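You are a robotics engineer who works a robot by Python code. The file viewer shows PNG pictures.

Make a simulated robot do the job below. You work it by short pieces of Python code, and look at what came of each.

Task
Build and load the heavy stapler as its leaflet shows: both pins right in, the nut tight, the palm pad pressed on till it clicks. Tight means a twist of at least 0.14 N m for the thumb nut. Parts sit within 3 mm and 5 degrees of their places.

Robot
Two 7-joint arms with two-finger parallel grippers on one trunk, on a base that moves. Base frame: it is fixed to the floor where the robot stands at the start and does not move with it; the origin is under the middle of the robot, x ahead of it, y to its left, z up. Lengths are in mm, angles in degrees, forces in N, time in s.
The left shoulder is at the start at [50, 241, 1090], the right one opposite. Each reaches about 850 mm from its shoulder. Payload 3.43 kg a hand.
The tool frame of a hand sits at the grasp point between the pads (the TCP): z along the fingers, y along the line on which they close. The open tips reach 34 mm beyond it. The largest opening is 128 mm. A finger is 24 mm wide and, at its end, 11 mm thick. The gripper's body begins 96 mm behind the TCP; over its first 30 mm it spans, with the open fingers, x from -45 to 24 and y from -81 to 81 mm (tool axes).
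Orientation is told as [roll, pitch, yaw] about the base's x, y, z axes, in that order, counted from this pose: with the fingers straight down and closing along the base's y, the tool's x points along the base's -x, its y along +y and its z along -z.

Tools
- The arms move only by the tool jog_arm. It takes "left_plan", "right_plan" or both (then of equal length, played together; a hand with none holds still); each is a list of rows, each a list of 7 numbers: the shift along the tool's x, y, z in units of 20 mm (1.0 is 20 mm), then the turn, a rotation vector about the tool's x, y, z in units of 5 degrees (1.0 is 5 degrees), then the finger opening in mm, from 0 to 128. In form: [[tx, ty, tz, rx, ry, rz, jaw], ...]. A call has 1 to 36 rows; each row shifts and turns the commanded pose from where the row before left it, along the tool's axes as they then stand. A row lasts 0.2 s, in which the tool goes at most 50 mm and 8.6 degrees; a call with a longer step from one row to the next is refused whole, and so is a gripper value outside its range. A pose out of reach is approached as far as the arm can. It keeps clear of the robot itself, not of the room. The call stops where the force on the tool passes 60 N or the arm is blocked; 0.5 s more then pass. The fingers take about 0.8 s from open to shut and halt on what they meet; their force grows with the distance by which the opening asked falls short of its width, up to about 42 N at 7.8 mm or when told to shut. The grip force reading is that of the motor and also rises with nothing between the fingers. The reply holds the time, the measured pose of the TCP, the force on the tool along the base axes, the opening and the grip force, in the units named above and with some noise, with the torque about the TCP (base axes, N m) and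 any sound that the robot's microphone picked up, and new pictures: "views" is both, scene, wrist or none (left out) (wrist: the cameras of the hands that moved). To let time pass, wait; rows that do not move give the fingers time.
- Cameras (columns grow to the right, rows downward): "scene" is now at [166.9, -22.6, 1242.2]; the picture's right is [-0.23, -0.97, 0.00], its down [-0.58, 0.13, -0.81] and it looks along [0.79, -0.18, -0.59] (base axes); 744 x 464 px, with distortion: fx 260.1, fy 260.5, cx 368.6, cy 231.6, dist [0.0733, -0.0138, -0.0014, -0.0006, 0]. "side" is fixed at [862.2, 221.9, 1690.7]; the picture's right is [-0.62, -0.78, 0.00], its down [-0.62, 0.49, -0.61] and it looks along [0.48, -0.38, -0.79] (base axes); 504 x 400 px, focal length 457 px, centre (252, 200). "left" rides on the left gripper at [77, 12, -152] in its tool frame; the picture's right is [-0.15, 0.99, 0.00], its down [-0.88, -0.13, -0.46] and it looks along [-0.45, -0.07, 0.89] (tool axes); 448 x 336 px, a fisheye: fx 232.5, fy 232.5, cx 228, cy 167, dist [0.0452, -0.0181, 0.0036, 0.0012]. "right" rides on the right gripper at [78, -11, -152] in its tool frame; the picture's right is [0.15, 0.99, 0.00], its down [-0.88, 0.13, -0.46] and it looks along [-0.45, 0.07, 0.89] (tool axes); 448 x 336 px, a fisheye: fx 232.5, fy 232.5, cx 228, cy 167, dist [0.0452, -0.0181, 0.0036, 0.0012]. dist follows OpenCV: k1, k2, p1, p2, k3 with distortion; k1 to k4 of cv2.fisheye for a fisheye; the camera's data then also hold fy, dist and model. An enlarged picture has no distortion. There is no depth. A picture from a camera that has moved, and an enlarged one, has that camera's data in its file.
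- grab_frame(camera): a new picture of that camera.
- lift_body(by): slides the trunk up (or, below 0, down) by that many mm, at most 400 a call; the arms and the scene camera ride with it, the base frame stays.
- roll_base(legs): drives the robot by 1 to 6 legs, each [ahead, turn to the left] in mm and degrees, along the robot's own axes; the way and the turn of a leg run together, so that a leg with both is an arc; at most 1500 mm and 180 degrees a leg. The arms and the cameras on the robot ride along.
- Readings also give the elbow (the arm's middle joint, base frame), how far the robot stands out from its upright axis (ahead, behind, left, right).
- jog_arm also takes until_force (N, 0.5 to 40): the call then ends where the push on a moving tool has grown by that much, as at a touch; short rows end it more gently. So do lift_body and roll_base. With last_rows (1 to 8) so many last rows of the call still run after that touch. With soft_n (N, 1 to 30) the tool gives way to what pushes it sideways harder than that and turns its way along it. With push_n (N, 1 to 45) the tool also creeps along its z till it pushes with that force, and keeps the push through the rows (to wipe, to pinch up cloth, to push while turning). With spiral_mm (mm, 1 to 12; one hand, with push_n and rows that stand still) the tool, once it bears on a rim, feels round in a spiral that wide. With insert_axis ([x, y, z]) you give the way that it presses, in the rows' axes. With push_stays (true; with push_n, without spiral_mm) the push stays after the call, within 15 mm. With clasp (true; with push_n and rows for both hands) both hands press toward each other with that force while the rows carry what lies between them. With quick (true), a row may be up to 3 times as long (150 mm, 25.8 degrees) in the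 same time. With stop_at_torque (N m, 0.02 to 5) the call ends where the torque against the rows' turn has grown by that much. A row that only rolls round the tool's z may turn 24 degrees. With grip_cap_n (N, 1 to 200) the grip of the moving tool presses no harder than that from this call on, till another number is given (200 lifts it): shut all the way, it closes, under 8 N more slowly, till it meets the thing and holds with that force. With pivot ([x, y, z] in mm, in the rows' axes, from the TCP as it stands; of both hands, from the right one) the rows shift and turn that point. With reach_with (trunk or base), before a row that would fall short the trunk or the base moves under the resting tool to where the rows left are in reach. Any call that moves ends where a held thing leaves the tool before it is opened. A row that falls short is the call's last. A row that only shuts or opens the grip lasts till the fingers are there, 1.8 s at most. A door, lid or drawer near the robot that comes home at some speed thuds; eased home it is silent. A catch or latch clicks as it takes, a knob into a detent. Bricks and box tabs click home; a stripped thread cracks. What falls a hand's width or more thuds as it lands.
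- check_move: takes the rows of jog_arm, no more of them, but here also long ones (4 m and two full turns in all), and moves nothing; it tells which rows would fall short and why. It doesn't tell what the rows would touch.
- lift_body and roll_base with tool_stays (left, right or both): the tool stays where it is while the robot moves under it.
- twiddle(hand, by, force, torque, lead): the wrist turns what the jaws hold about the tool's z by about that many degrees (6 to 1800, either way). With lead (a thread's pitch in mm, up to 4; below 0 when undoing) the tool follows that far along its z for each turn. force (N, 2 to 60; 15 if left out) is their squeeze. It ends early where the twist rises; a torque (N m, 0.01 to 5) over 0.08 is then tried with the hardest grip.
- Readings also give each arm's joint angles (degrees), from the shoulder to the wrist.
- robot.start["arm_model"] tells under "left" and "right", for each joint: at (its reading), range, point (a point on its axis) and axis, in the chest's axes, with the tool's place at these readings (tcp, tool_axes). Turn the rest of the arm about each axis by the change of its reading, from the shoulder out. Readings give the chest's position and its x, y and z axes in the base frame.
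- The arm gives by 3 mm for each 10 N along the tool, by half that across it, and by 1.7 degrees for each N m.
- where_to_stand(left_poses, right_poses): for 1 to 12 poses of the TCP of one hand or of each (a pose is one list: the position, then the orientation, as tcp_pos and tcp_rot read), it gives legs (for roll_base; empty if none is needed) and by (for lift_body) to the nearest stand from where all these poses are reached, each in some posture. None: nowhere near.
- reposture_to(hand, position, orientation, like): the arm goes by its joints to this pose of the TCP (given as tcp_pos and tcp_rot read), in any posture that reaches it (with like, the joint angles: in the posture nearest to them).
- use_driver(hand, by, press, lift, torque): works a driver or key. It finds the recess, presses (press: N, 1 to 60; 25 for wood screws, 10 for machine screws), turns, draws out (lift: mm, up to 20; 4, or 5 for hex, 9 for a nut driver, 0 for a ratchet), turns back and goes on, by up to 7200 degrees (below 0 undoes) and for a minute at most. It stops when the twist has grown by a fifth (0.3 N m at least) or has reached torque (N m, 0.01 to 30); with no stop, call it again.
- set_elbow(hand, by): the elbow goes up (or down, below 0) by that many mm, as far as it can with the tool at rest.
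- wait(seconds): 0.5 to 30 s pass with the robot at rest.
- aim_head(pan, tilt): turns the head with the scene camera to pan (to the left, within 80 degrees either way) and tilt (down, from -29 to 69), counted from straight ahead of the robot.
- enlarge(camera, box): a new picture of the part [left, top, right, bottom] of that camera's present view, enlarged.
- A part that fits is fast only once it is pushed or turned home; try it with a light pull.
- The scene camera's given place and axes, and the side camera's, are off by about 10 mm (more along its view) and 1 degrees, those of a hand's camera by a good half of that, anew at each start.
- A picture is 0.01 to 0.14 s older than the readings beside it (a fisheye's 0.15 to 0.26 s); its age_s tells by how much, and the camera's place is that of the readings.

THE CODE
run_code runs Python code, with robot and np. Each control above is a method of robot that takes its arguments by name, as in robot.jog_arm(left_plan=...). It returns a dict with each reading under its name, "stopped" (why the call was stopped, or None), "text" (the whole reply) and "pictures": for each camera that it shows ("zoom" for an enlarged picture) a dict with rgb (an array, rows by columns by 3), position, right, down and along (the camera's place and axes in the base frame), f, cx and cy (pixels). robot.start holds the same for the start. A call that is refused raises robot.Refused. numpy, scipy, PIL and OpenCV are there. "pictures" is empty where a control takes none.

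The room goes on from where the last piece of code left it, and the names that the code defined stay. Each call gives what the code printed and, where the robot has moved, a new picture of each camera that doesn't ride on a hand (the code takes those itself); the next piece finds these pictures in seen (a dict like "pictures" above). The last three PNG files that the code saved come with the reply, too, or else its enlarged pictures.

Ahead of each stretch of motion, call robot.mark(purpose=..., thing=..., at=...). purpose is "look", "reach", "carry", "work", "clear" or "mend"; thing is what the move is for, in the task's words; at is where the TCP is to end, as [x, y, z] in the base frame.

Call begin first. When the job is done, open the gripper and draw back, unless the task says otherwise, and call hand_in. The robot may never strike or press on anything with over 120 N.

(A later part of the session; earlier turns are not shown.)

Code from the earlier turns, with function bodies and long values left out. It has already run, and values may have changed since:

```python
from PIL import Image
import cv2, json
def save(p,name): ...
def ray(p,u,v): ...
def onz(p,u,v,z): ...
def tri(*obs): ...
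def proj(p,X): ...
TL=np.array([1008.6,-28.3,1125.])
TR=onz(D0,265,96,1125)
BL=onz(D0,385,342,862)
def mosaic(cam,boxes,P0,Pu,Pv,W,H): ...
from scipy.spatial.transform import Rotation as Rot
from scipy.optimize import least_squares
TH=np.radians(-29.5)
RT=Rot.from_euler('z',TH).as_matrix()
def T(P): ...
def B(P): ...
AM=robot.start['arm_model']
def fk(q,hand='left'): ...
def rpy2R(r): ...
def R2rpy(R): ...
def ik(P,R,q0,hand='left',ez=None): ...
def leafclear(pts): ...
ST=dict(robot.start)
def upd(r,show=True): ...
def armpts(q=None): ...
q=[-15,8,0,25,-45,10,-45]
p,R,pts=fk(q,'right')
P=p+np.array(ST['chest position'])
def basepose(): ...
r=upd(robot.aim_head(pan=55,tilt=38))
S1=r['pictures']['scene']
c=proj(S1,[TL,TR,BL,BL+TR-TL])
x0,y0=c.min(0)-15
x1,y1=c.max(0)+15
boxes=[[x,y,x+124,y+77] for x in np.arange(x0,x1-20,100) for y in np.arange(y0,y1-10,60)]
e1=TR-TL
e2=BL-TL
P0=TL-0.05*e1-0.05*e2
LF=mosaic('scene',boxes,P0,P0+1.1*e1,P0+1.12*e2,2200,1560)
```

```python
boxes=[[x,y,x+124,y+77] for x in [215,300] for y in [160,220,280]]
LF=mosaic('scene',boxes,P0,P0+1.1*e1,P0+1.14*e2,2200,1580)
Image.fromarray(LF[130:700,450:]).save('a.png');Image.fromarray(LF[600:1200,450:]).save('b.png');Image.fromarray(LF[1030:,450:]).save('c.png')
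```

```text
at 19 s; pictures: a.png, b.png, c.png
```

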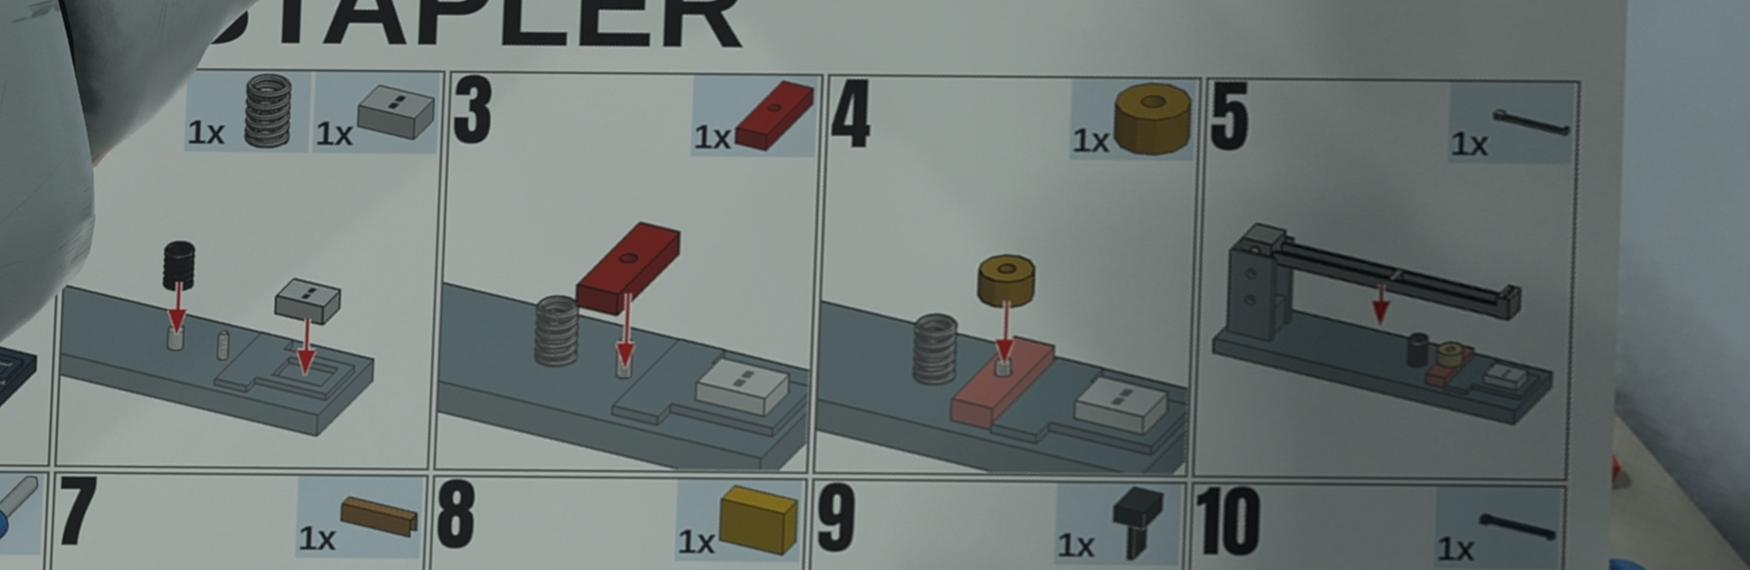

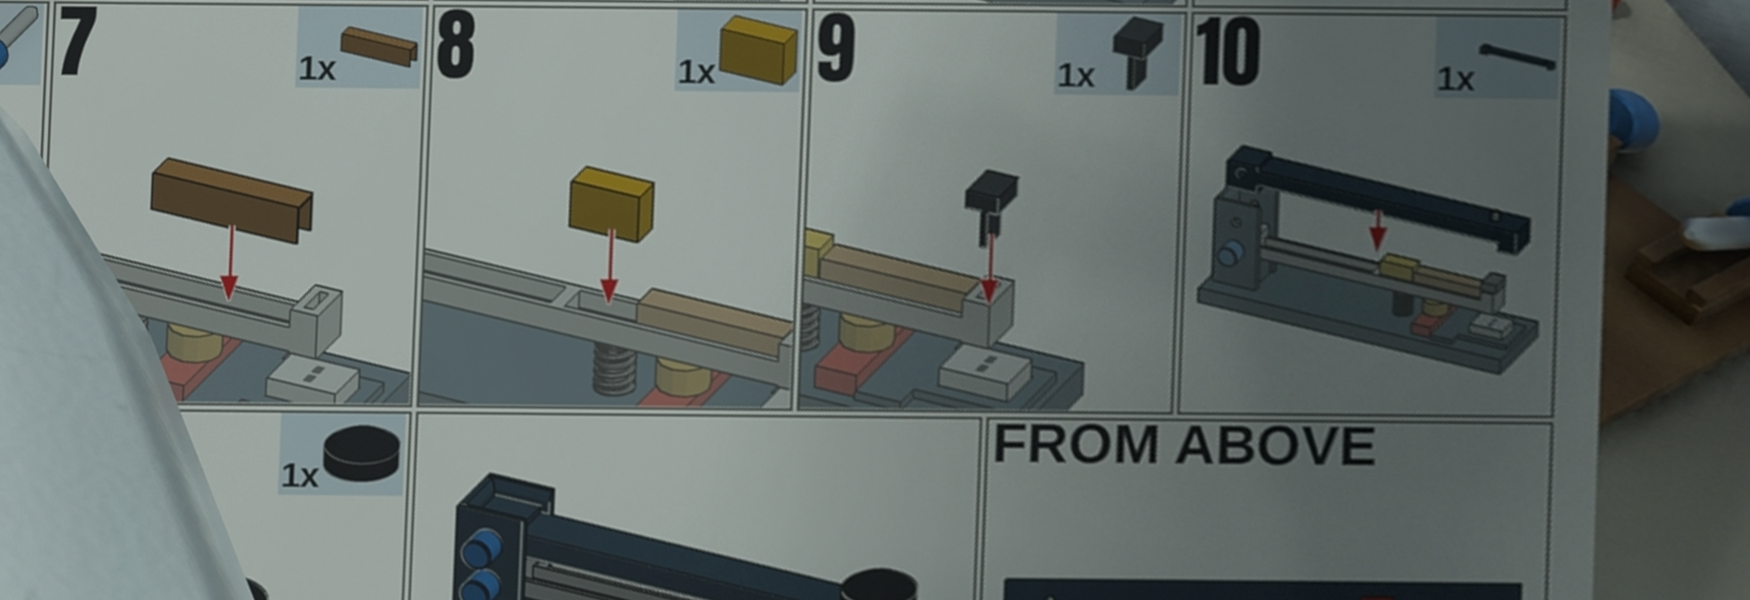

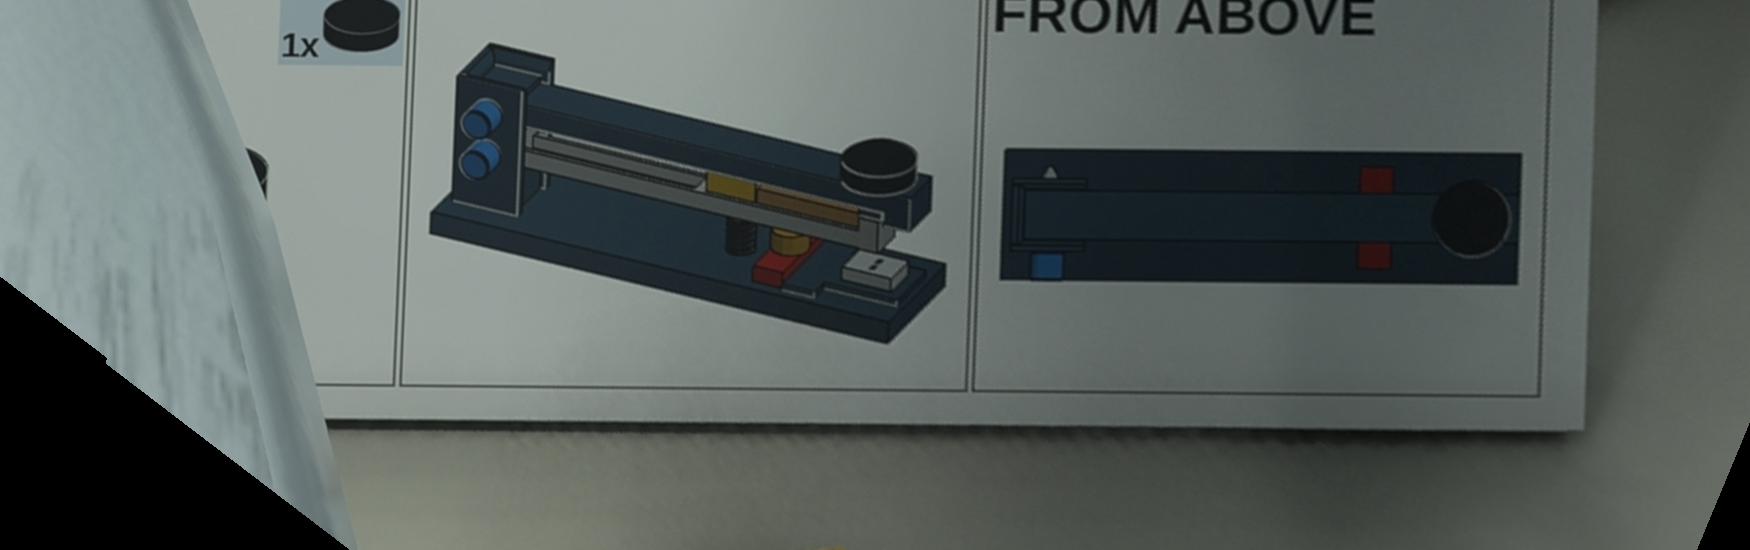

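```python
from scipy.spatial.transform import Slerp
from scipy.ndimage import gaussian_filter1d
def cur(): return T(ST['left_tcp_pos']),RT.T@rpy2R(ST['left_tcp_rot'])
def ori(yaw=0,pitch=0,roll=0): return rpy2R([roll,pitch,yaw])   # table frame; pitch>0 leans the wrist toward the yaw direction
JAW=[128.]
def plan(wps,jaw=None,v=40,wv=7.5,rnd=12,start=None,jaw_by=0.7):
    p0,r0=start or cur()
    Ps=[p0]+[np.array(w[0],float) for w in wps];Rs=[r0]
    for w in wps: Rs.append(w[1] if len(w)>1 and w[1] is not None else Rs[-1])
    d=[max(np.linalg.norm(Ps[i+1]-Ps[i])/v,np.degrees(Rot.from_matrix(Rs[i].T@Rs[i+1]).magnitude())/wv,1e-3) for i in range(len(wps))]
    s=np.r_[0,np.cumsum(d)];L=s[-1];ss=np.linspace(0,L,801)
    PP=np.stack([np.interp(ss,s,[p[k] for p in Ps]) for k in range(3)],1)
    if len(wps)>1 and rnd:
        sg=rnd/v/L*800;ext=np.vstack([2*PP[0]-PP[:0:-1],PP,2*PP[-1]-PP[-2::-1]])
        PP=gaussian_filter1d(ext,sg,axis=0)[800:1601]
    n=int(np.ceil(L+1.6));sp=np.minimum(1,np.minimum(np.arange(1,n+1)/2.2,np.arange(n,0,-1)/3.0))
    while sp.sum()<L: n+=1;sp=np.minimum(1,np.minimum(np.arange(1,n+1)/2.2,np.arange(n,0,-1)/3.0))
    t=np.minimum(np.cumsum(sp)/sp.sum()*L,L);sl=Slerp(s,Rot.from_matrix(np.array(Rs)))
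    rows=[];poses=[];p,r=p0,r0;j0=JAW[0];j1=j0 if jaw is None else jaw
    for i,ti in enumerate(t):
        pn=np.array([np.interp(ti,ss,PP[:,k]) for k in range(3)]);rn=sl(ti).as_matrix()
        rows.append([*(r.T@(pn-p)/20),*(Rot.from_matrix(r.T@rn).as_rotvec(degrees=True)/5),j1]);poses.append((pn,rn));p,r=pn,rn
    return [[float(x) for x in row] for row in rows],poses
def run(rows,show=True,**kw):
    for i in range(0,len(rows),36):
        r=robot.jog_arm(left_plan=rows[i:i+36],**kw);JAW[0]=rows[min(i+35,len(rows)-1)][6]
        upd(r,show)
        if r['stopped']: break
    return r
def go(wps,jaw=None,v=40,wv=7.5,rnd=12,show=True,**kw):
    rows,poses=plan(wps,jaw,v,wv,rnd)
    c=robot.check_move(left_plan=rows[:36])['text']
    if 'every row is in reach' not in c: raise RuntimeError(c)
    return run(rows,show,**kw)
def mark(purpose,thing,P): robot.mark(purpose=purpose,thing=thing,at=B(P).round(1).tolist())
mark('reach','spring',[640,380,1210])
upd(robot.set_elbow(hand='left',by=130))
r=go([([800,200,1215],ori(-12)),([640,380,1210],ori(-21))],jaw=50)
```

```text
t 20.5 stop None | P [ 895.69  -67.15 1186.5 ] rpy [ 0.   0.  -1.3] F [ 0.3   0.28 -0.2 ] M [0.04 0.02 0.  ] open 127.9 0.0 
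   q [142.8, 40.3, -126.4, 97.9, 127.6, -88.4, 44.3] elbow [ 673.28  136.08 1418.  ] cl 257
Traceback (most recent call last):
  File "code12", line 39, in <module>
    r=go([([800,200,1215],ori(-12)),([640,380,1210],ori(-21))],jaw=50)
  File "code12", line 34, in go
    if 'every row is in reach' not in c: raise RuntimeError(c)
                                         ^^^^^^^^^^^^^^^^^^^^^
RuntimeError: left hand would fall short: row 8, 9, 10, 11, 12, 13, 14, 15 (row 8: joint 1, 6 at its end (1 is at the shoulder); short by 30.0 mm and 1.0 degrees; another posture of the arm reaches the last pose; with reach_with the robot looks for a place from which the rows are in reach)
at 21 s; pictures: scene, side
```

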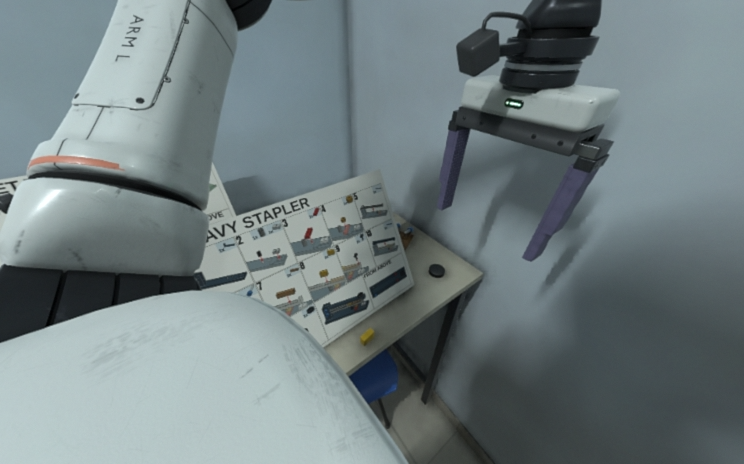

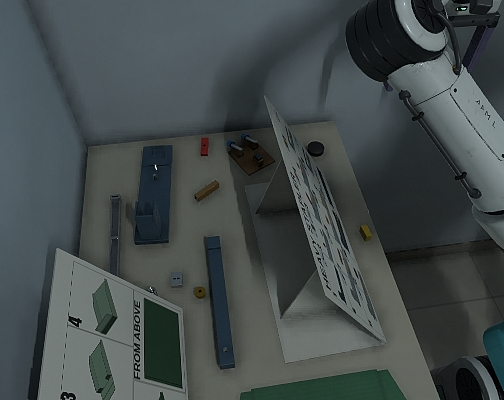

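```python
LO,HI=np.array(AM['left']['range']).T
def jac(q):
    p,r,_=fk(q);J=np.zeros((6,7))
    for i in range(7):
        d=np.zeros(7);d[i]=.01;p2,r2,_=fk(q+d)
        J[:3,i]=(p2-p)/1000/np.radians(.01);J[3:,i]=Rot.from_matrix(r2@r.T).as_rotvec()/np.radians(.01)
    return p,r,J
WQ=np.ones(7)
def sim(poses,q=None,base=None,every=0):
    q=np.array(ST['left_joint angles'] if q is None else q,float)
    b=basepose() if base is None else base
    Rc=Rot.from_euler('z',b[2],degrees=True).as_matrix();C=np.array([b[0],b[1],ST['chest position'][2]+1])
    cl=[]
    for k,(P,R) in enumerate(poses):
        Pt=Rc.T@(P-C);Rt=Rc.T@R
        for it in range(8):
            p,r,J=jac(q);e=np.r_[(Pt-p)/1000,Rot.from_matrix(Rt@r.T).as_rotvec()]
            if np.linalg.norm(e)<2e-4: break
            W=WQ.copy()
            for _ in range(3):
                dq=np.degrees(W*(J.T@np.linalg.solve((J*W)@J.T+1e-4*np.eye(6),e)))
                bad=((q<=LO+1e-6)&(dq<0))|((q>=HI-1e-6)&(dq>0))
                if not bad.any(): break
                W[bad]=0
            q=np.clip(q+dq*min(1,10/np.abs(dq).max()),LO,HI)
        pts=fk(q)[2]@Rc.T+C;cl.append(leafclear(pts))
        if (every and k%every==0) or k==len(poses)-1: print(k,P.round(),q.round(),'err %.1f'%(np.linalg.norm(e)*1000),'el',pts[3].round(),'cl %.0f min %.0f'%(cl[-1],min(cl)))
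    return q
rows,poses=plan([([800,200,1215],ori(-12)),([640,380,1210],ori(-21))]);sim(poses,every=1)
print()
rows,poses=plan([([880,200,1195],ori(-8)),([820,380,1185],ori(-15)),([760,400,1080],ori(-21)),([620,400,1080],ori(-21))]);q=sim(poses,every=2)
```

```text
0 [ 890.  -50. 1188.] [ 144.   43. -127.   99.  127.  -89.   42.] err 0.0 el [ 664.  148. 1415.] cl 254 min 254
1 [ 878.  -17. 1192.] [ 146.   49. -128.  101.  125.  -92.   39.] err 0.0 el [ 644.  171. 1404.] cl 243 min 243
2 [ 864.   20. 1196.] [ 150.   55. -130.  102.  122.  -96.   34.] err 0.0 el [ 623.  194. 1389.] cl 230 min 230
3 [ 851.   57. 1200.] [ 153.   61. -131.  103.  120. -100.   29.] err 0.0 el [ 602.  213. 1372.] cl 215 min 215
4 [ 838.   94. 1204.] [ 156.   66. -132.  102.  117. -105.   24.] err 0.0 el [ 584.  228. 1352.] cl 200 min 200
5 [ 825.  131. 1208.] [ 159.   71. -133.  101.  113. -110.   18.] err 0.0 el [ 568.  240. 1331.] cl 185 min 185
6 [ 812.  168. 1212.] [ 165.   75. -136.   98.  110. -115.   11.] err 0.0 el [ 554.  248. 1315.] cl 172 min 172
7 [ 796.  203. 1215.] [ 170.   76. -143.   93.  107. -115.    2.] err 17.3 el [ 547.  249. 1315.] cl 172 min 172
8 [ 771.  233. 1214.] [ 170.   76. -144.   89.  104. -115.   -5.] err 46.5 el [ 547.  250. 1312.] cl 169 min 169
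9 [ 745.  262. 1213.] [ 170.   76. -146.   82.  101. -115.  -14.] err 73.4 el [ 547.  250. 1310.] cl 168 min 168
10 [ 718.  292. 1212.] [ 170.   77. -147.   74.   97. -115.  -24.] err 96.0 el [ 546.  251. 1306.] cl 165 min 165
11 [ 692.  321. 1212.] [ 170.   78. -147.   64.   91. -115.  -38.] err 113.1 el [ 545.  253. 1300.] cl 160 min 160
12 [ 666.  351. 1211.] [ 170.   77. -147.   49.   85. -115.  -56.] err 119.6 el [ 546.  252. 1305.] cl 164 min 160
13 [ 649.  370. 1210.] [ 170.   75. -147.   37.   81. -115.  -68.] err 116.7 el [ 548.  249. 1315.] cl 172 min 160
14 [ 640.  380. 1210.] [ 170.   74. -147.   32.   79. -115.  -75.] err 113.1 el [ 549.  247. 1321.] cl 176 min 160

0 [ 895.  -49. 1187.] [ 143.   43. -127.   98.  126.  -89.   42.] err 0.0 el [ 667.  146. 1415.] cl 254 min 254
2 [ 890.   25. 1189.] [ 146.   52. -130.   97.  122.  -95.   32.] err 0.0 el [ 638.  185. 1391.] cl 234 min 234
4 [ 886.  104. 1192.] [ 149.   60. -133.   92.  116. -100.   20.] err 0.0 el [ 612.  212. 1366.] cl 213 min 213
6 [ 881.  182. 1194.] [ 151.   66. -135.   84.  110. -105.    5.] err 0.0 el [ 596.  227. 1346.] cl 197 min 197
8 [ 861.  257. 1192.] [ 154.   71. -136.   76.  103. -109.  -10.] err 0.0 el [ 579.  240. 1325.] cl 181 min 181
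10 [ 836.  331. 1188.] [ 156.   74. -138.   65.   97. -111.  -27.] err 0.1 el [ 570.  245. 1314.] cl 172 min 172
12 [ 807.  384. 1162.] [ 158.   79. -140.   59.   90. -111.  -40.] err 0.0 el [ 558.  253. 1292.] cl 155 min 155
14 [ 768.  397. 1095.] [ 167.   95. -138.   69.   74. -114.  -45.] err 0.1 el [ 527.  262. 1212.] cl 90 min 90
16 [ 698.  400. 1080.] [ 123.  106.  -95.   80.   76. -115.  -48.] err 0.1 el [ 464.  258. 1194.] cl 88 min 77
18 [ 633.  400. 1080.] [ 111.  115.  -83.   86.   79. -115.  -52.] err 0.2 el [ 408.  244. 1193.] cl 119 min 77
19 [ 620.  400. 1080.] [ 109.  117.  -81.   87.   79. -115.  -53.] err 0.0 el [ 397.  240. 1193.] cl 126 min 77
at 21 s; pictures: none, as the robot has not moved
```

```python
def wpic(name=None,scale=2):
    p=robot.grab_frame(camera='left')['pictures']['left'];p['tool']=(np.array(ST['left_tcp_pos']),rpy2R(ST['left_tcp_rot']))
    if name: Image.fromarray(p['rgb']).resize((448*scale,336*scale),Image.LANCZOS).save(name)
    return p
mark('reach','spring',[825,385,1185])
r=go([([880,200,1195],ori(-3)),([825,385,1185],ori(-3))],jaw=60)
W1=wpic('a.png')
```

```text
t 23.8 stop None | P [ 825.2   385.41 1185.3 ] rpy [-0.2 -0.1 -3.2] F [-0.86  0.09  0.  ] M [-0.01  0.02 -0.02] open 60.0 0.0 
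   q [145.8, 74.2, -125.9, 51.3, 88.8, -112.7, -29.4] elbow [ 580.68  246.95 1305.7 ] cl 166
   >> left joints allow a turn about the tool's z of: [140.0, -200.0]
at 24 s; pictures: scene, side, a.png
```

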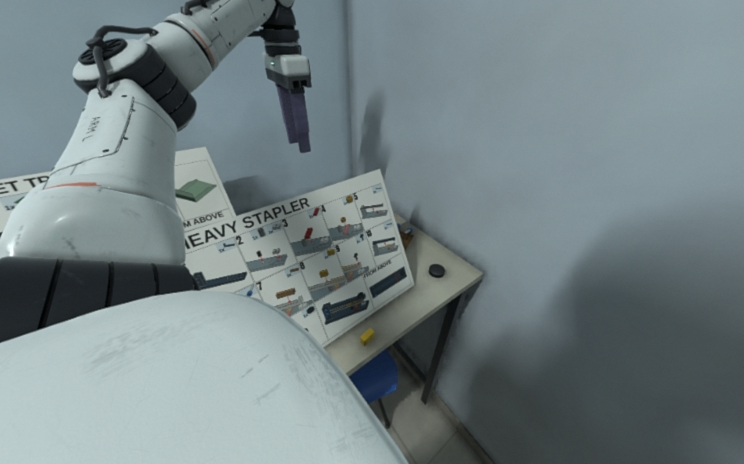

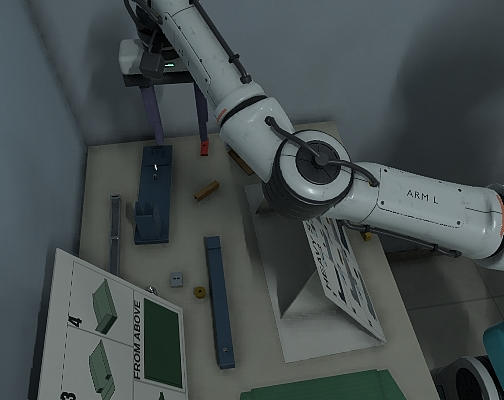

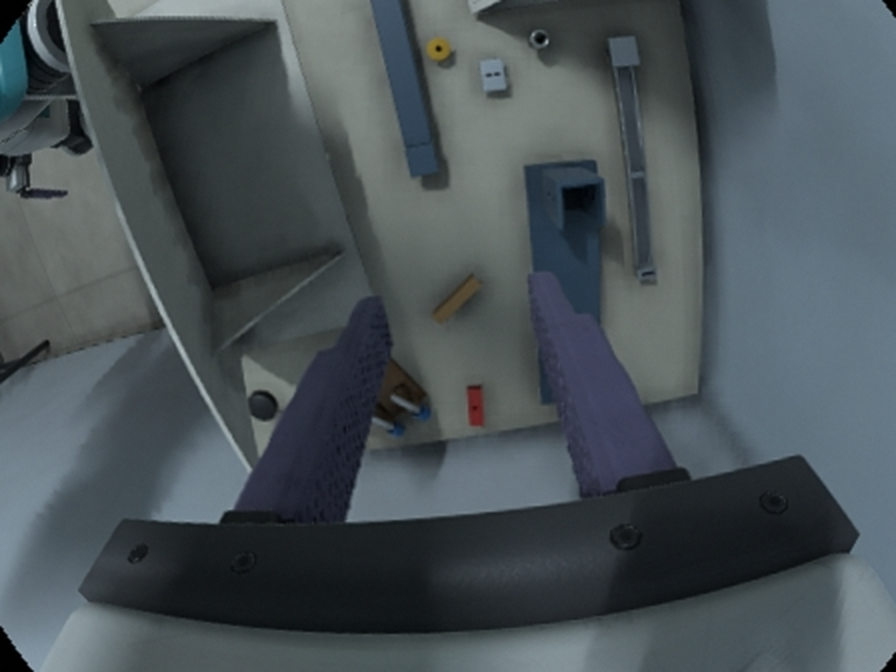

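```python
from PIL import ImageDraw
import time
def zoom(P,k=4,cam='left',ref=None):
    p=ref or robot.grab_frame(camera=cam)['pictures'][cam];H,W=p['rgb'].shape[:2]
    u,v=proj(p,B(P))[0];w,h=W/k,H/k
    x=int(np.clip(u-w/2,0,W-w));y=int(np.clip(v-h/2,0,H-h))
    z=robot.enlarge(camera=cam,box=[x,y,min(W,x+int(round(w))),min(H,y+int(round(h)))])['pictures']['zoom']
    z['cam']=cam;z['tool']=(np.array(ST['left_tcp_pos']),rpy2R(ST['left_tcp_rot']));z['open']=ST['left_opening']
    return z
def enh(im):
    im=im.astype(float);g=np.clip(im/max(np.percentile(im,99.5),60),0,1)**0.75
    return (g*255).astype(np.uint8)
def show(ps,name,s=2):
    ims=[cv2.resize(enh(p['rgb']),None,fx=s,fy=s,interpolation=cv2.INTER_CUBIC) for p in (ps if isinstance(ps,list) else [ps])]
    H=max(i.shape[0] for i in ims);Image.fromarray(np.hstack([np.pad(i,((0,H-i.shape[0]),(0,0),(0,0))) for i in ims])).save(name)
t=time.time()
A1=zoom([700,440,865],4);A2=zoom([880,520,880],3);A3=zoom([1010,340,865],3)
print(time.time()-t)
show(A1,'a.png');show(A2,'b.png');show(A3,'c.png')
for z in (A1,A2,A3,W1):
    P,R=z['tool'];print(R.T@(z['position']-P),[np.round(R.T@z[k],4).tolist() for k in('right','down','along')],z['f'],z['cx'],z['cy'])
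```

```text
2.1934866905212402
[  78.04   12.42 -151.18] [[-0.1454, 0.9895, -0.0026], [-0.8803, -0.1305, -0.4561], [-0.4515, -0.064, 0.8899]] 764.6 165.4 702.8
[  78.04   12.42 -151.18] [[-0.1454, 0.9895, -0.0026], [-0.8803, -0.1305, -0.4561], [-0.4515, -0.064, 0.8899]] 570.9 15.6 395.9
[  78.04   12.42 -151.18] [[-0.1454, 0.9895, -0.0026], [-0.8803, -0.1305, -0.4561], [-0.4515, -0.064, 0.8899]] 661.3 238.3 192.8
[  78.04   12.42 -151.18] [[-0.1454, 0.9895, -0.0026], [-0.8803, -0.1305, -0.4561], [-0.4515, -0.064, 0.8899]] 232.5 228.0 167.0
at 24 s; pictures: a.png, b.png, c.png
```

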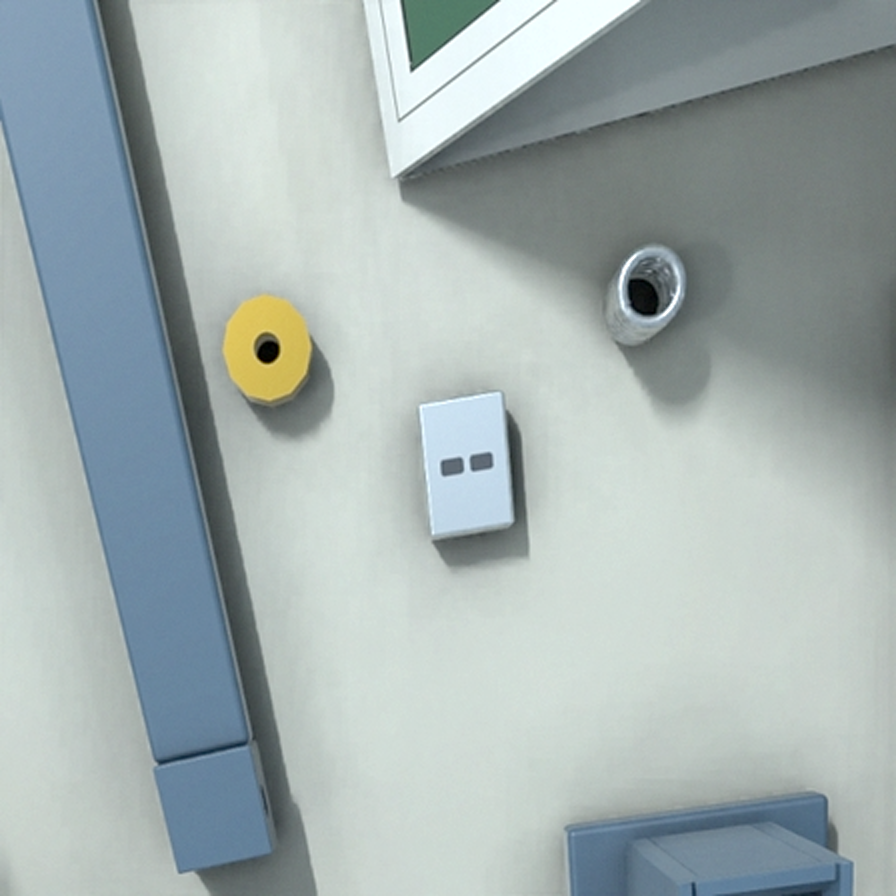

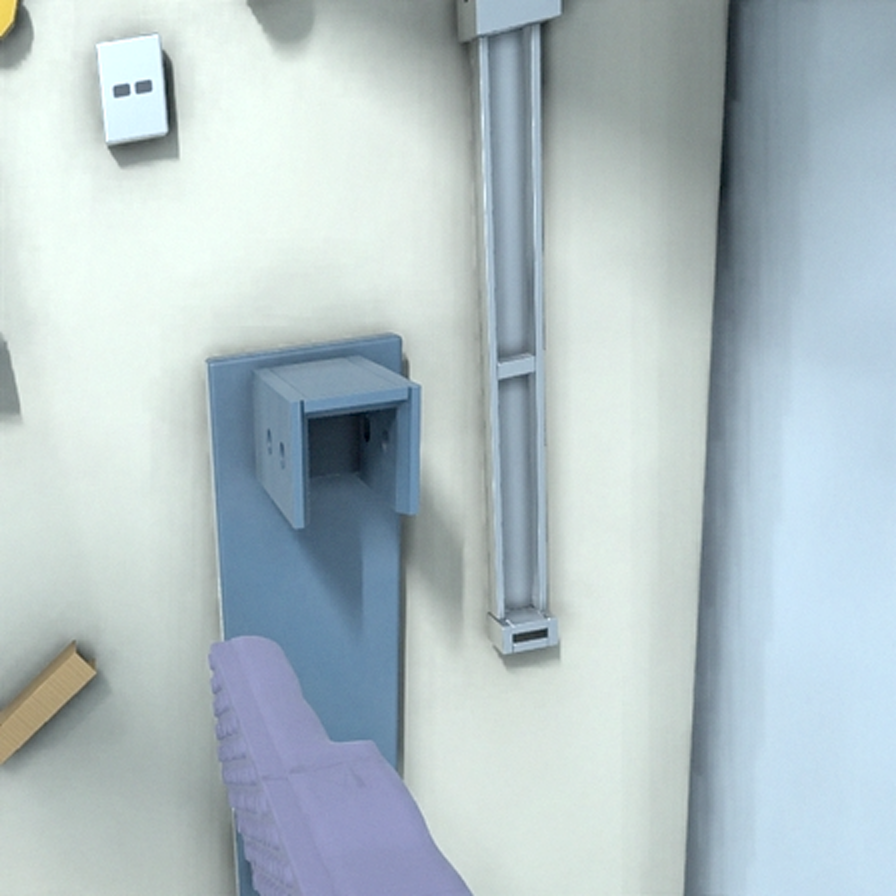

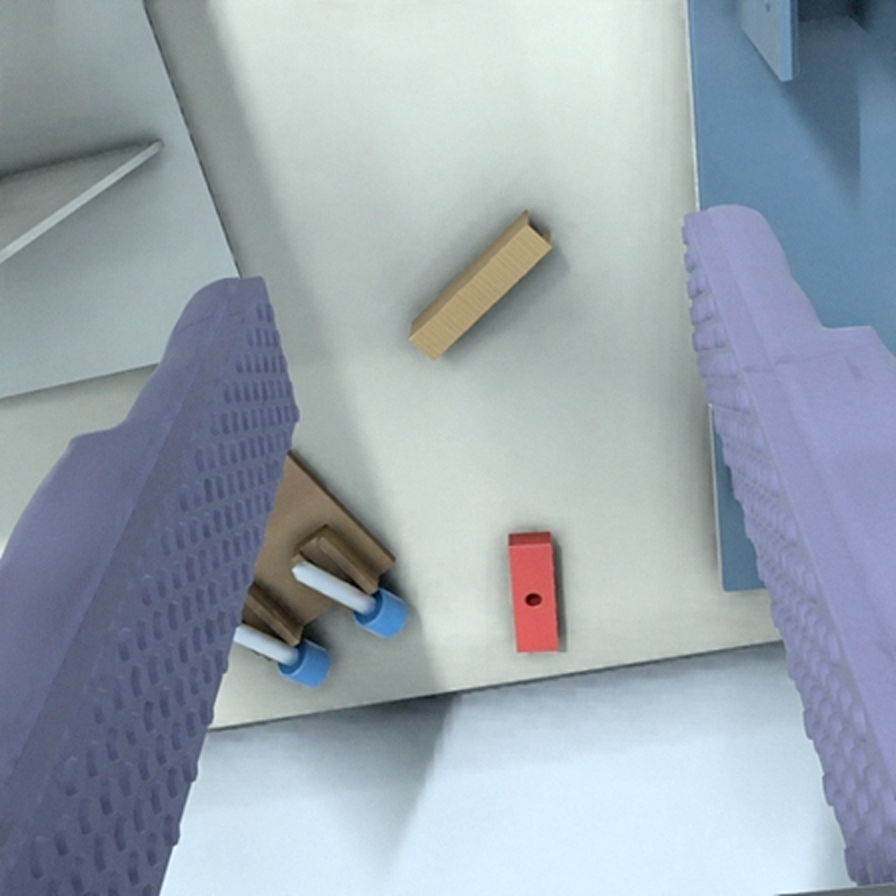

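```python
def px(p,u,v,z,s=2): return T(onz(p,(u+.5)/s-.5,(v+.5)/s-.5,z))
print('sheet leaflet BR',px(A1,392,177,856),px(A1,645,0,900),'base edge',px(A1,896,48,856))
print('spring bottom',px(A1,631,312,854),'top',px(A1,652,282,884),'nut',px(A1,267,348,868),'anvil',px(A1,467,464,866))
print('wall',px(A3,450,692,854),px(A2,700,600,854))
def q_for(P,R,q0,base=None,j1=None):
    b=basepose() if base is None else base
    Rc=Rot.from_euler('z',b[2],degrees=True).as_matrix();C=np.array([b[0],b[1],ST['chest position'][2]+1])
    Pt=Rc.T@(np.array(P)-C);Rt=Rc.T@R;q0=np.array(q0,float)
    def f(q):
        p,r,_=fk(q);return [*(p-Pt),*(Rot.from_matrix(r@Rt.T).as_rotvec()*300),*((q-q0)*.002),(q[0]-(j1 if j1 is not None else q[0]))*.2]
    s=least_squares(f,np.clip(q0,LO+.01,HI-.01),bounds=(LO,HI));return s.x,np.linalg.norm(s.fun[:6])
def jlin(q1,n=9):
    q0=np.array(ST['left_joint angles'])
    for t in np.linspace(0,1,n):
        q=q0+t*(q1-q0);p,r,_=fk(q);A=np.array(ST['chest axes']);pts=armpts(q)
        print(T(p@A+ST['chest position']).round(),R2rpy(RT.T@A.T@r).round(),pts[3].round(),round(leafclear(pts)))
q1,e=q_for([720,420,1070],ori(0),[70,95,-50,70,80,-110,-30],j1=70);print(q1,e);jlin(q1)
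for hd in (-29.5,-10):
  print(robot.where_to_stand(left_poses=[B([835,600,892]).tolist()+[0,0,hd],B([1075,470,900]).tolist()+[0,0,hd]])['text'])
```

```text
sheet leaflet BR [654.71 436.91 856.  ] [644.13 493.35 900.  ] base edge [654.75 561.12 856.  ]
spring bottom [694.11 492.67 854.  ] top [692.53 492.71 884.  ] nut [684.64 398.65 868.  ] anvil [719.55 444.55 866.  ]
wall [1145.63  308.18  854.  ] [956.94 657.81 854.  ]
[ 70.   102.97 -62.23  71.49  91.6  -99.2  -28.87] 4.62779441534113e-05
[ 826.  385. 1186.] [-0. -0. -3.] [ 586.  245. 1306.] 166
[ 830.  379. 1146.] [-3.  0. -5.] [ 584.  251. 1283.] 149
[ 826.  376. 1112.] [-5.  0. -5.] [ 576.  255. 1263.] 133
[ 815.  376. 1085.] [-7.  0. -5.] [ 564.  259. 1248.] 120
[ 799.  380. 1065.] [-7. -0. -4.] [ 547.  262. 1237.] 111
[ 780.  388. 1053.] [-7. -0. -3.] [ 528.  264. 1232.] 107
[ 760.  398. 1050.] [-6. -0. -2.] [ 509.  264. 1234.] 109
[ 741.  409. 1055.] [-3. -0. -1.] [ 490.  263. 1242.] 117
[ 724.  420. 1069.] [ 0. -0. -0.] [ 474.  260. 1256.] 131
legs: [[0.0, 14.0], [309.2, 0.0], [0.0, -14.0]]
by: -100.0
legs: [[0.0, 14.0], [309.2, 0.0], [0.0, -14.0]]
by: -100.0
at 24 s; pictures: scene, side
```

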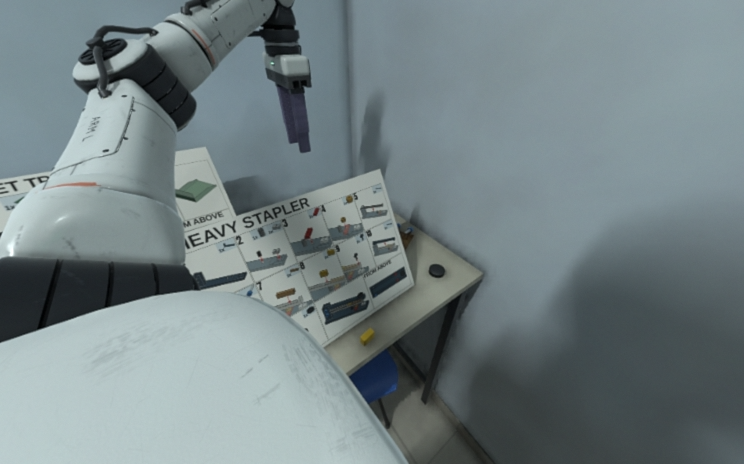

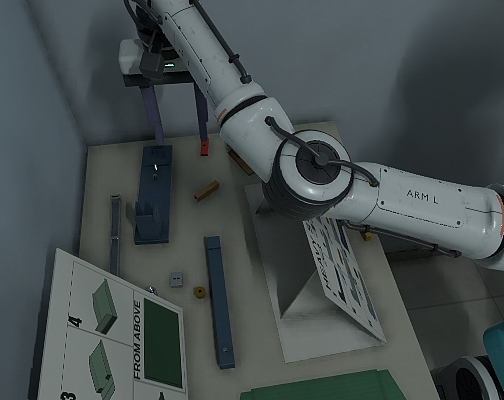

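```python
def repost(P,R,q):
    return upd(robot.reposture_to(hand='left',position=B(P).tolist(),orientation=R2rpy(RT@R).tolist(),like=[float(x) for x in q]))
mark('reach','spring',[720,420,1070])
r=repost([720,420,1070],ori(0),q1)
W2=wpic('a.png')
B1=zoom([700,440,865],3);B2=zoom([830,480,900],3)
show(B1,'b.png');show(B2,'c.png')
```

```text
t 26.9 stop None | P [ 721.35  420.3  1070.1 ] rpy [0.2 0.  0.1] F [ 0.38 -0.47  0.2 ] M [ 0.02 -0.01  0.  ] open 60.0 0.1 
   q [71.2, 103.5, -63.1, 72.2, 91.3, -99.4, -28.5] elbow [ 471.28  259.97 1256.  ] cl 132
at 27 s; pictures: scene, side, a.png, b.png, c.png
```

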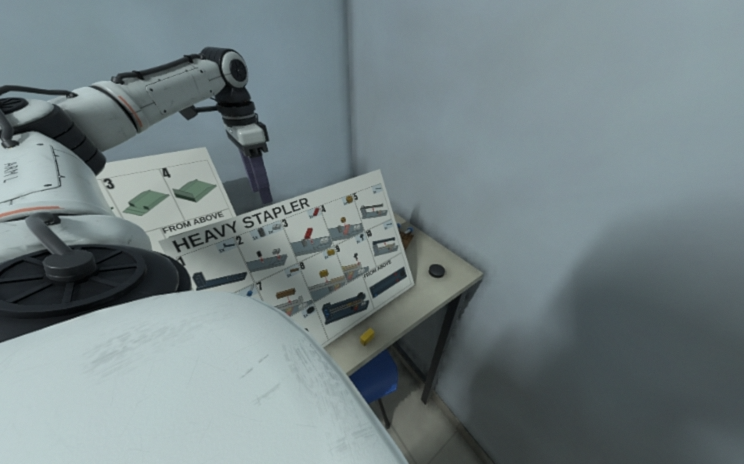

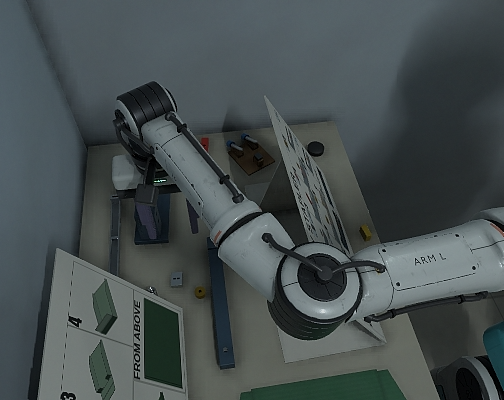

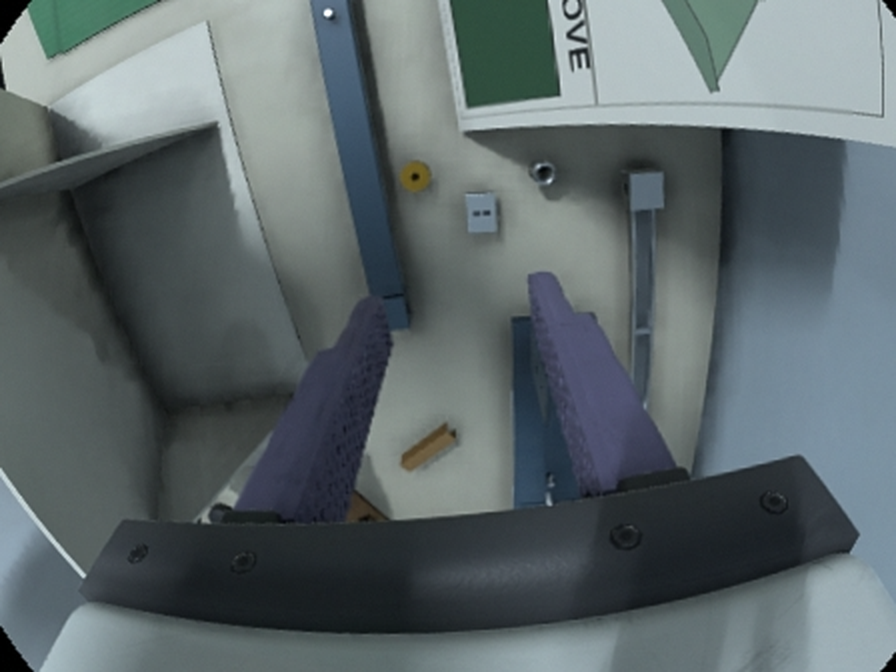

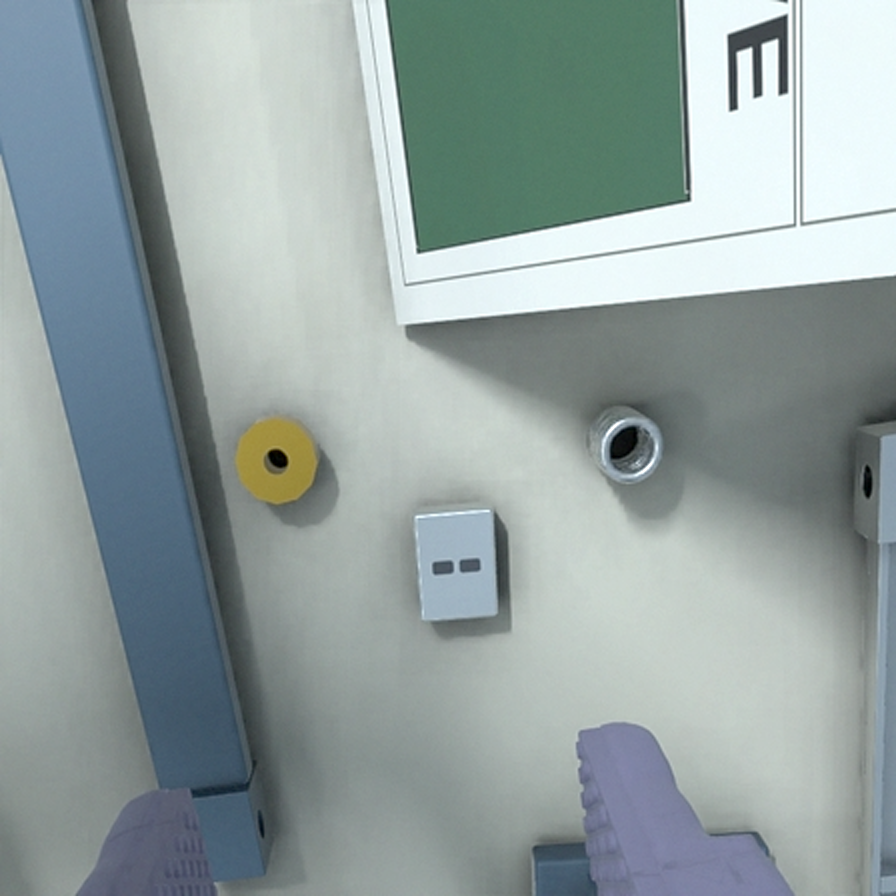

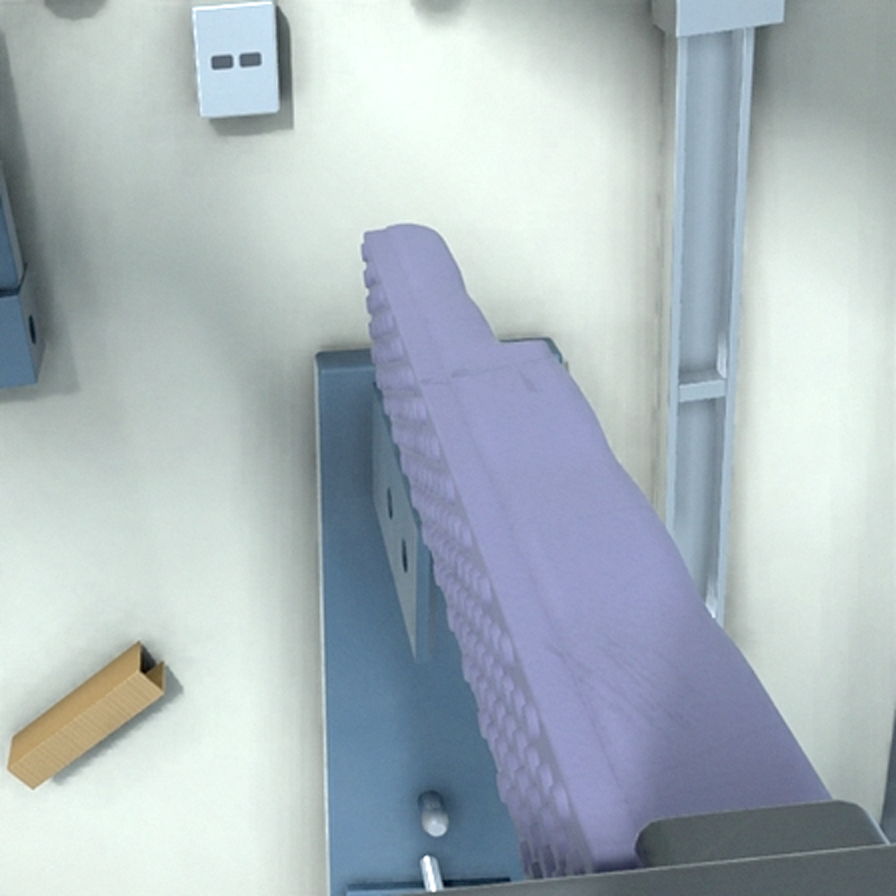

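```python
def simdrive(legs,stay=True):
    b=basepose();q=np.array(ST['left_joint angles']);P,R=cur()
    for d,a in legs:
        for k in range(3):
            h=np.radians(b[2]+a/6);b=b+np.array([d/3*np.cos(h),d/3*np.sin(h),a/3]);print(b.round(1),end=' ')
            q=sim([(P,R)],q,b)
    return b,q
b,q=simdrive([[150,23],[145,-18]])
def t2(*obs):
    X,e=tri(*[(p,(u+.5)/2-.5,(v+.5)/2-.5) for p,u,v in obs]);return T(X),e
print('nut',t2((A1,267,348),(B1,277,461)),'anvil',t2((A1,467,464),(B1,456.5,566.5)),'spring',t2((A1,652,282),(B1,632,451)),'leaflet',t2((A1,392,177),(B1,397,324)))
print('springbot',t2((A1,634,310),(B1,618,437)))
```

```text
[ 503.  -285.2    6.3] 0 [ 721.  420. 1070.] [  71.   98.  -61.   76.   90. -101.  -28.] err 0.2 el [ 470.  265. 1249.] cl 125 min 125
[ 552.2 -276.5   13.9] 0 [ 721.  420. 1070.] [  72.   94.  -59.   81.   89. -102.  -26.] err 0.1 el [ 468.  271. 1242.] cl 119 min 119
[ 599.8 -261.2   21.6] 0 [ 721.  420. 1070.] [  72.   89.  -58.   86.   89. -104.  -25.] err 0.1 el [ 466.  278. 1234.] cl 112 min 112
[ 645.6 -245.8   15.6] 0 [ 721.  420. 1070.] [ 70. 111. -64.  96.  98. -96. -28.] err 0.0 el [ 468.  262. 1271.] cl 136 min 136
[ 692.8 -235.3    9.6] 0 [ 721.  420. 1070.] [ 73. 130. -72. 102. 101. -92. -35.] err 0.1 el [ 489.  229. 1290.] cl 154 min 154
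[ 740.8 -229.7    3.6] 0 [ 721.  420. 1070.] [ 77. 145. -78. 102. 101. -92. -46.] err 0.0 el [ 527.  191. 1290.] cl 162 min 162
nut (array([684.9 , 397.34, 873.65]), [1.4, 1.4]) anvil (array([719.76, 442.25, 874.85]), [1.5, 1.5]) spring (array([693.32, 489.84, 891.25]), [1.4, 1.4]) leaflet (array([656.45, 434.56, 867.22]), [1.6, 1.6])
springbot (array([694.19, 491.64, 857.81]), [1.1, 1.1])
at 27 s; pictures: none, as the robot has not moved
```

```python
mark('reach','spring',[720,420,1070])
r=upd(robot.roll_base(legs=[[145,21],[140,-13]],tool_stays='left'));print(basepose(),ST['stands out'],ST['chest position'])
W3=wpic('a.png');C1=zoom([700,440,865],3);show(C1,'b.png')
```

```text
t 33.6 stop None | P [ 719.64  422.32 1070.2 ] rpy [ 0.   0.1 -0.1] F [-0.61 -0.34  0.  ] M [ 0.   -0.01  0.03] open 60.0 0.0 
   q [77.7, 139.4, -75.9, 101.5, 100.3, -94.2, -43.2] elbow [ 515.78  203.46 1282.  ] cl 152
[ 730.7  -232.87    6.8 ] [280.0, 280.0, 718.0, 424.0] [981.0, -517.8, 1229.0]
at 34 s; pictures: scene, side, a.png, b.png
```

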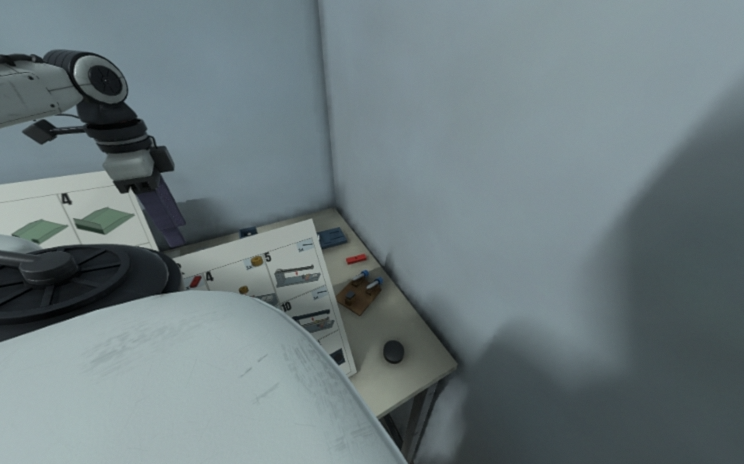

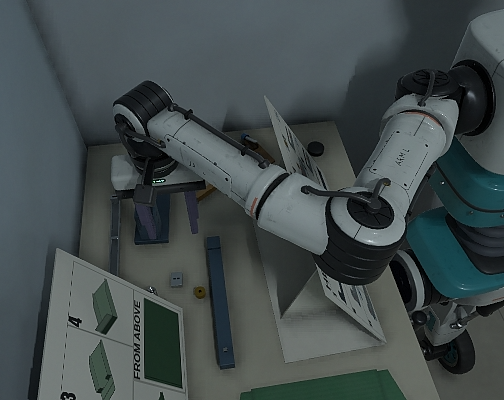

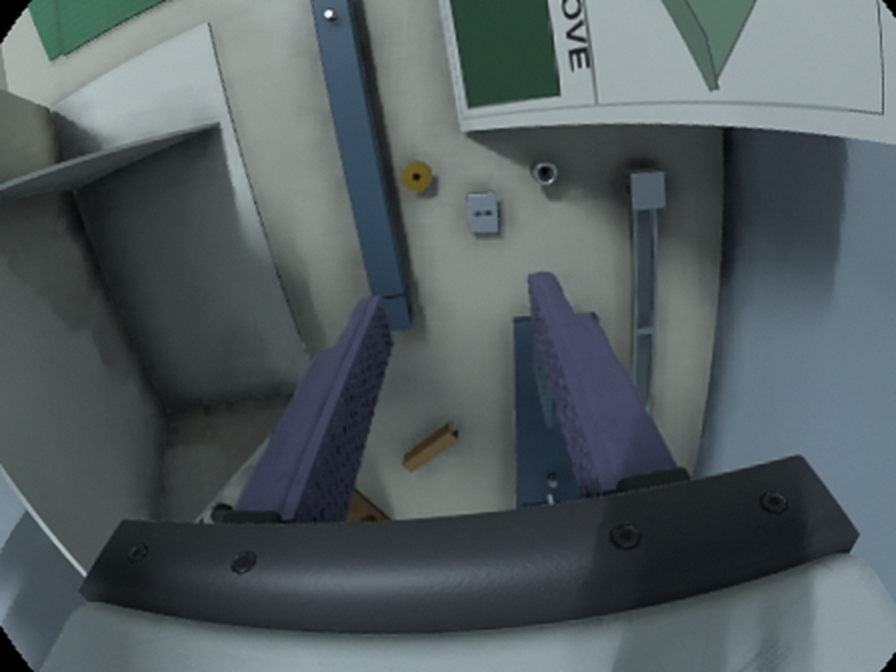

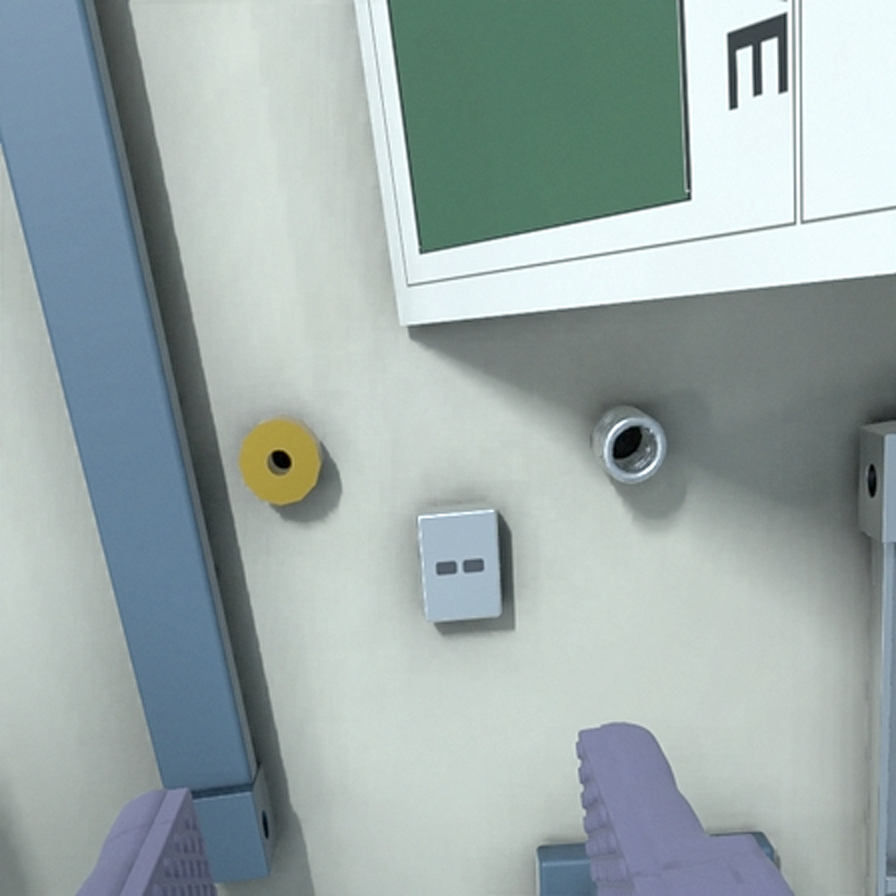

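```python
print(px(A1,467,464,868),px(B1,456.5,566.5,868),px(C1,460,567,868))
for z in (A1,B1,C1):
    P,R=z['tool'];print(T(z['position']),R.T@(z['position']-P),[np.round(R.T@z[k],4).tolist() for k in('right','along')])
def toolpts(p,L): 
    P,R=p['tool'];return T(np.array(L,float)@R.T+P)
def draw(p,name,lines=(),pts=(),s=2):
    im=cv2.resize(enh(p['rgb']),None,fx=s,fy=s,interpolation=cv2.INTER_CUBIC)
    f=lambda X:((proj(p,B(X))+.5)*s-.5)
    for i,L in enumerate(lines):
        cv2.polylines(im,[(f(L)*16).astype(np.int32)],False,(255,0,0),1,cv2.LINE_AA,4)
    for X in pts:
        u,v=f(X)[0];cv2.drawMarker(im,(int(round(u)),int(round(v))),(0,255,0),cv2.MARKER_CROSS,12,1)
    if name: Image.fromarray(im).save(name)
    return im
def fingers(p):
    o=p['open']/2
    return [toolpts(p,[[12,s*o,-60],[12,s*o,34],[-12,s*o,34],[-12,s*o,-60]]) for s in(1,-1)]+[toolpts(p,[[0,o,34],[0,-o,34]])]
P,R=cur();F1=zoom(P+R@[0,0,20],3);draw(F1,'a.png',fingers(F1))
F2=zoom(P+R@[0,0,0],5,'side');draw(F2,'b.png',fingers(F2))
F3=zoom(P+R@[0,0,-100],2.2,'scene');draw(F3,'c.png',fingers(F3))
```

```text
[719.67 444.38 868.  ] [720.95 440.93 868.  ] [720.43 442.84 868.  ]
[ 747.73  402.71 1336.3 ] [  78.04   12.42 -151.18] [[-0.1454, 0.9895, -0.0026], [-0.4515, -0.064, 0.8899]]
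[ 641.53  431.21 1221.6 ] [  79.8    11.58 -151.46] [[-0.1472, 0.9891, 0.0001], [-0.4514, -0.0672, 0.8897]]
[ 642.13  434.42 1221.6 ] [  77.79   11.97 -151.26] [[-0.1468, 0.9892, 0.0025], [-0.4496, -0.069, 0.8906]]
at 34 s; pictures: a.png, b.png, c.png
```

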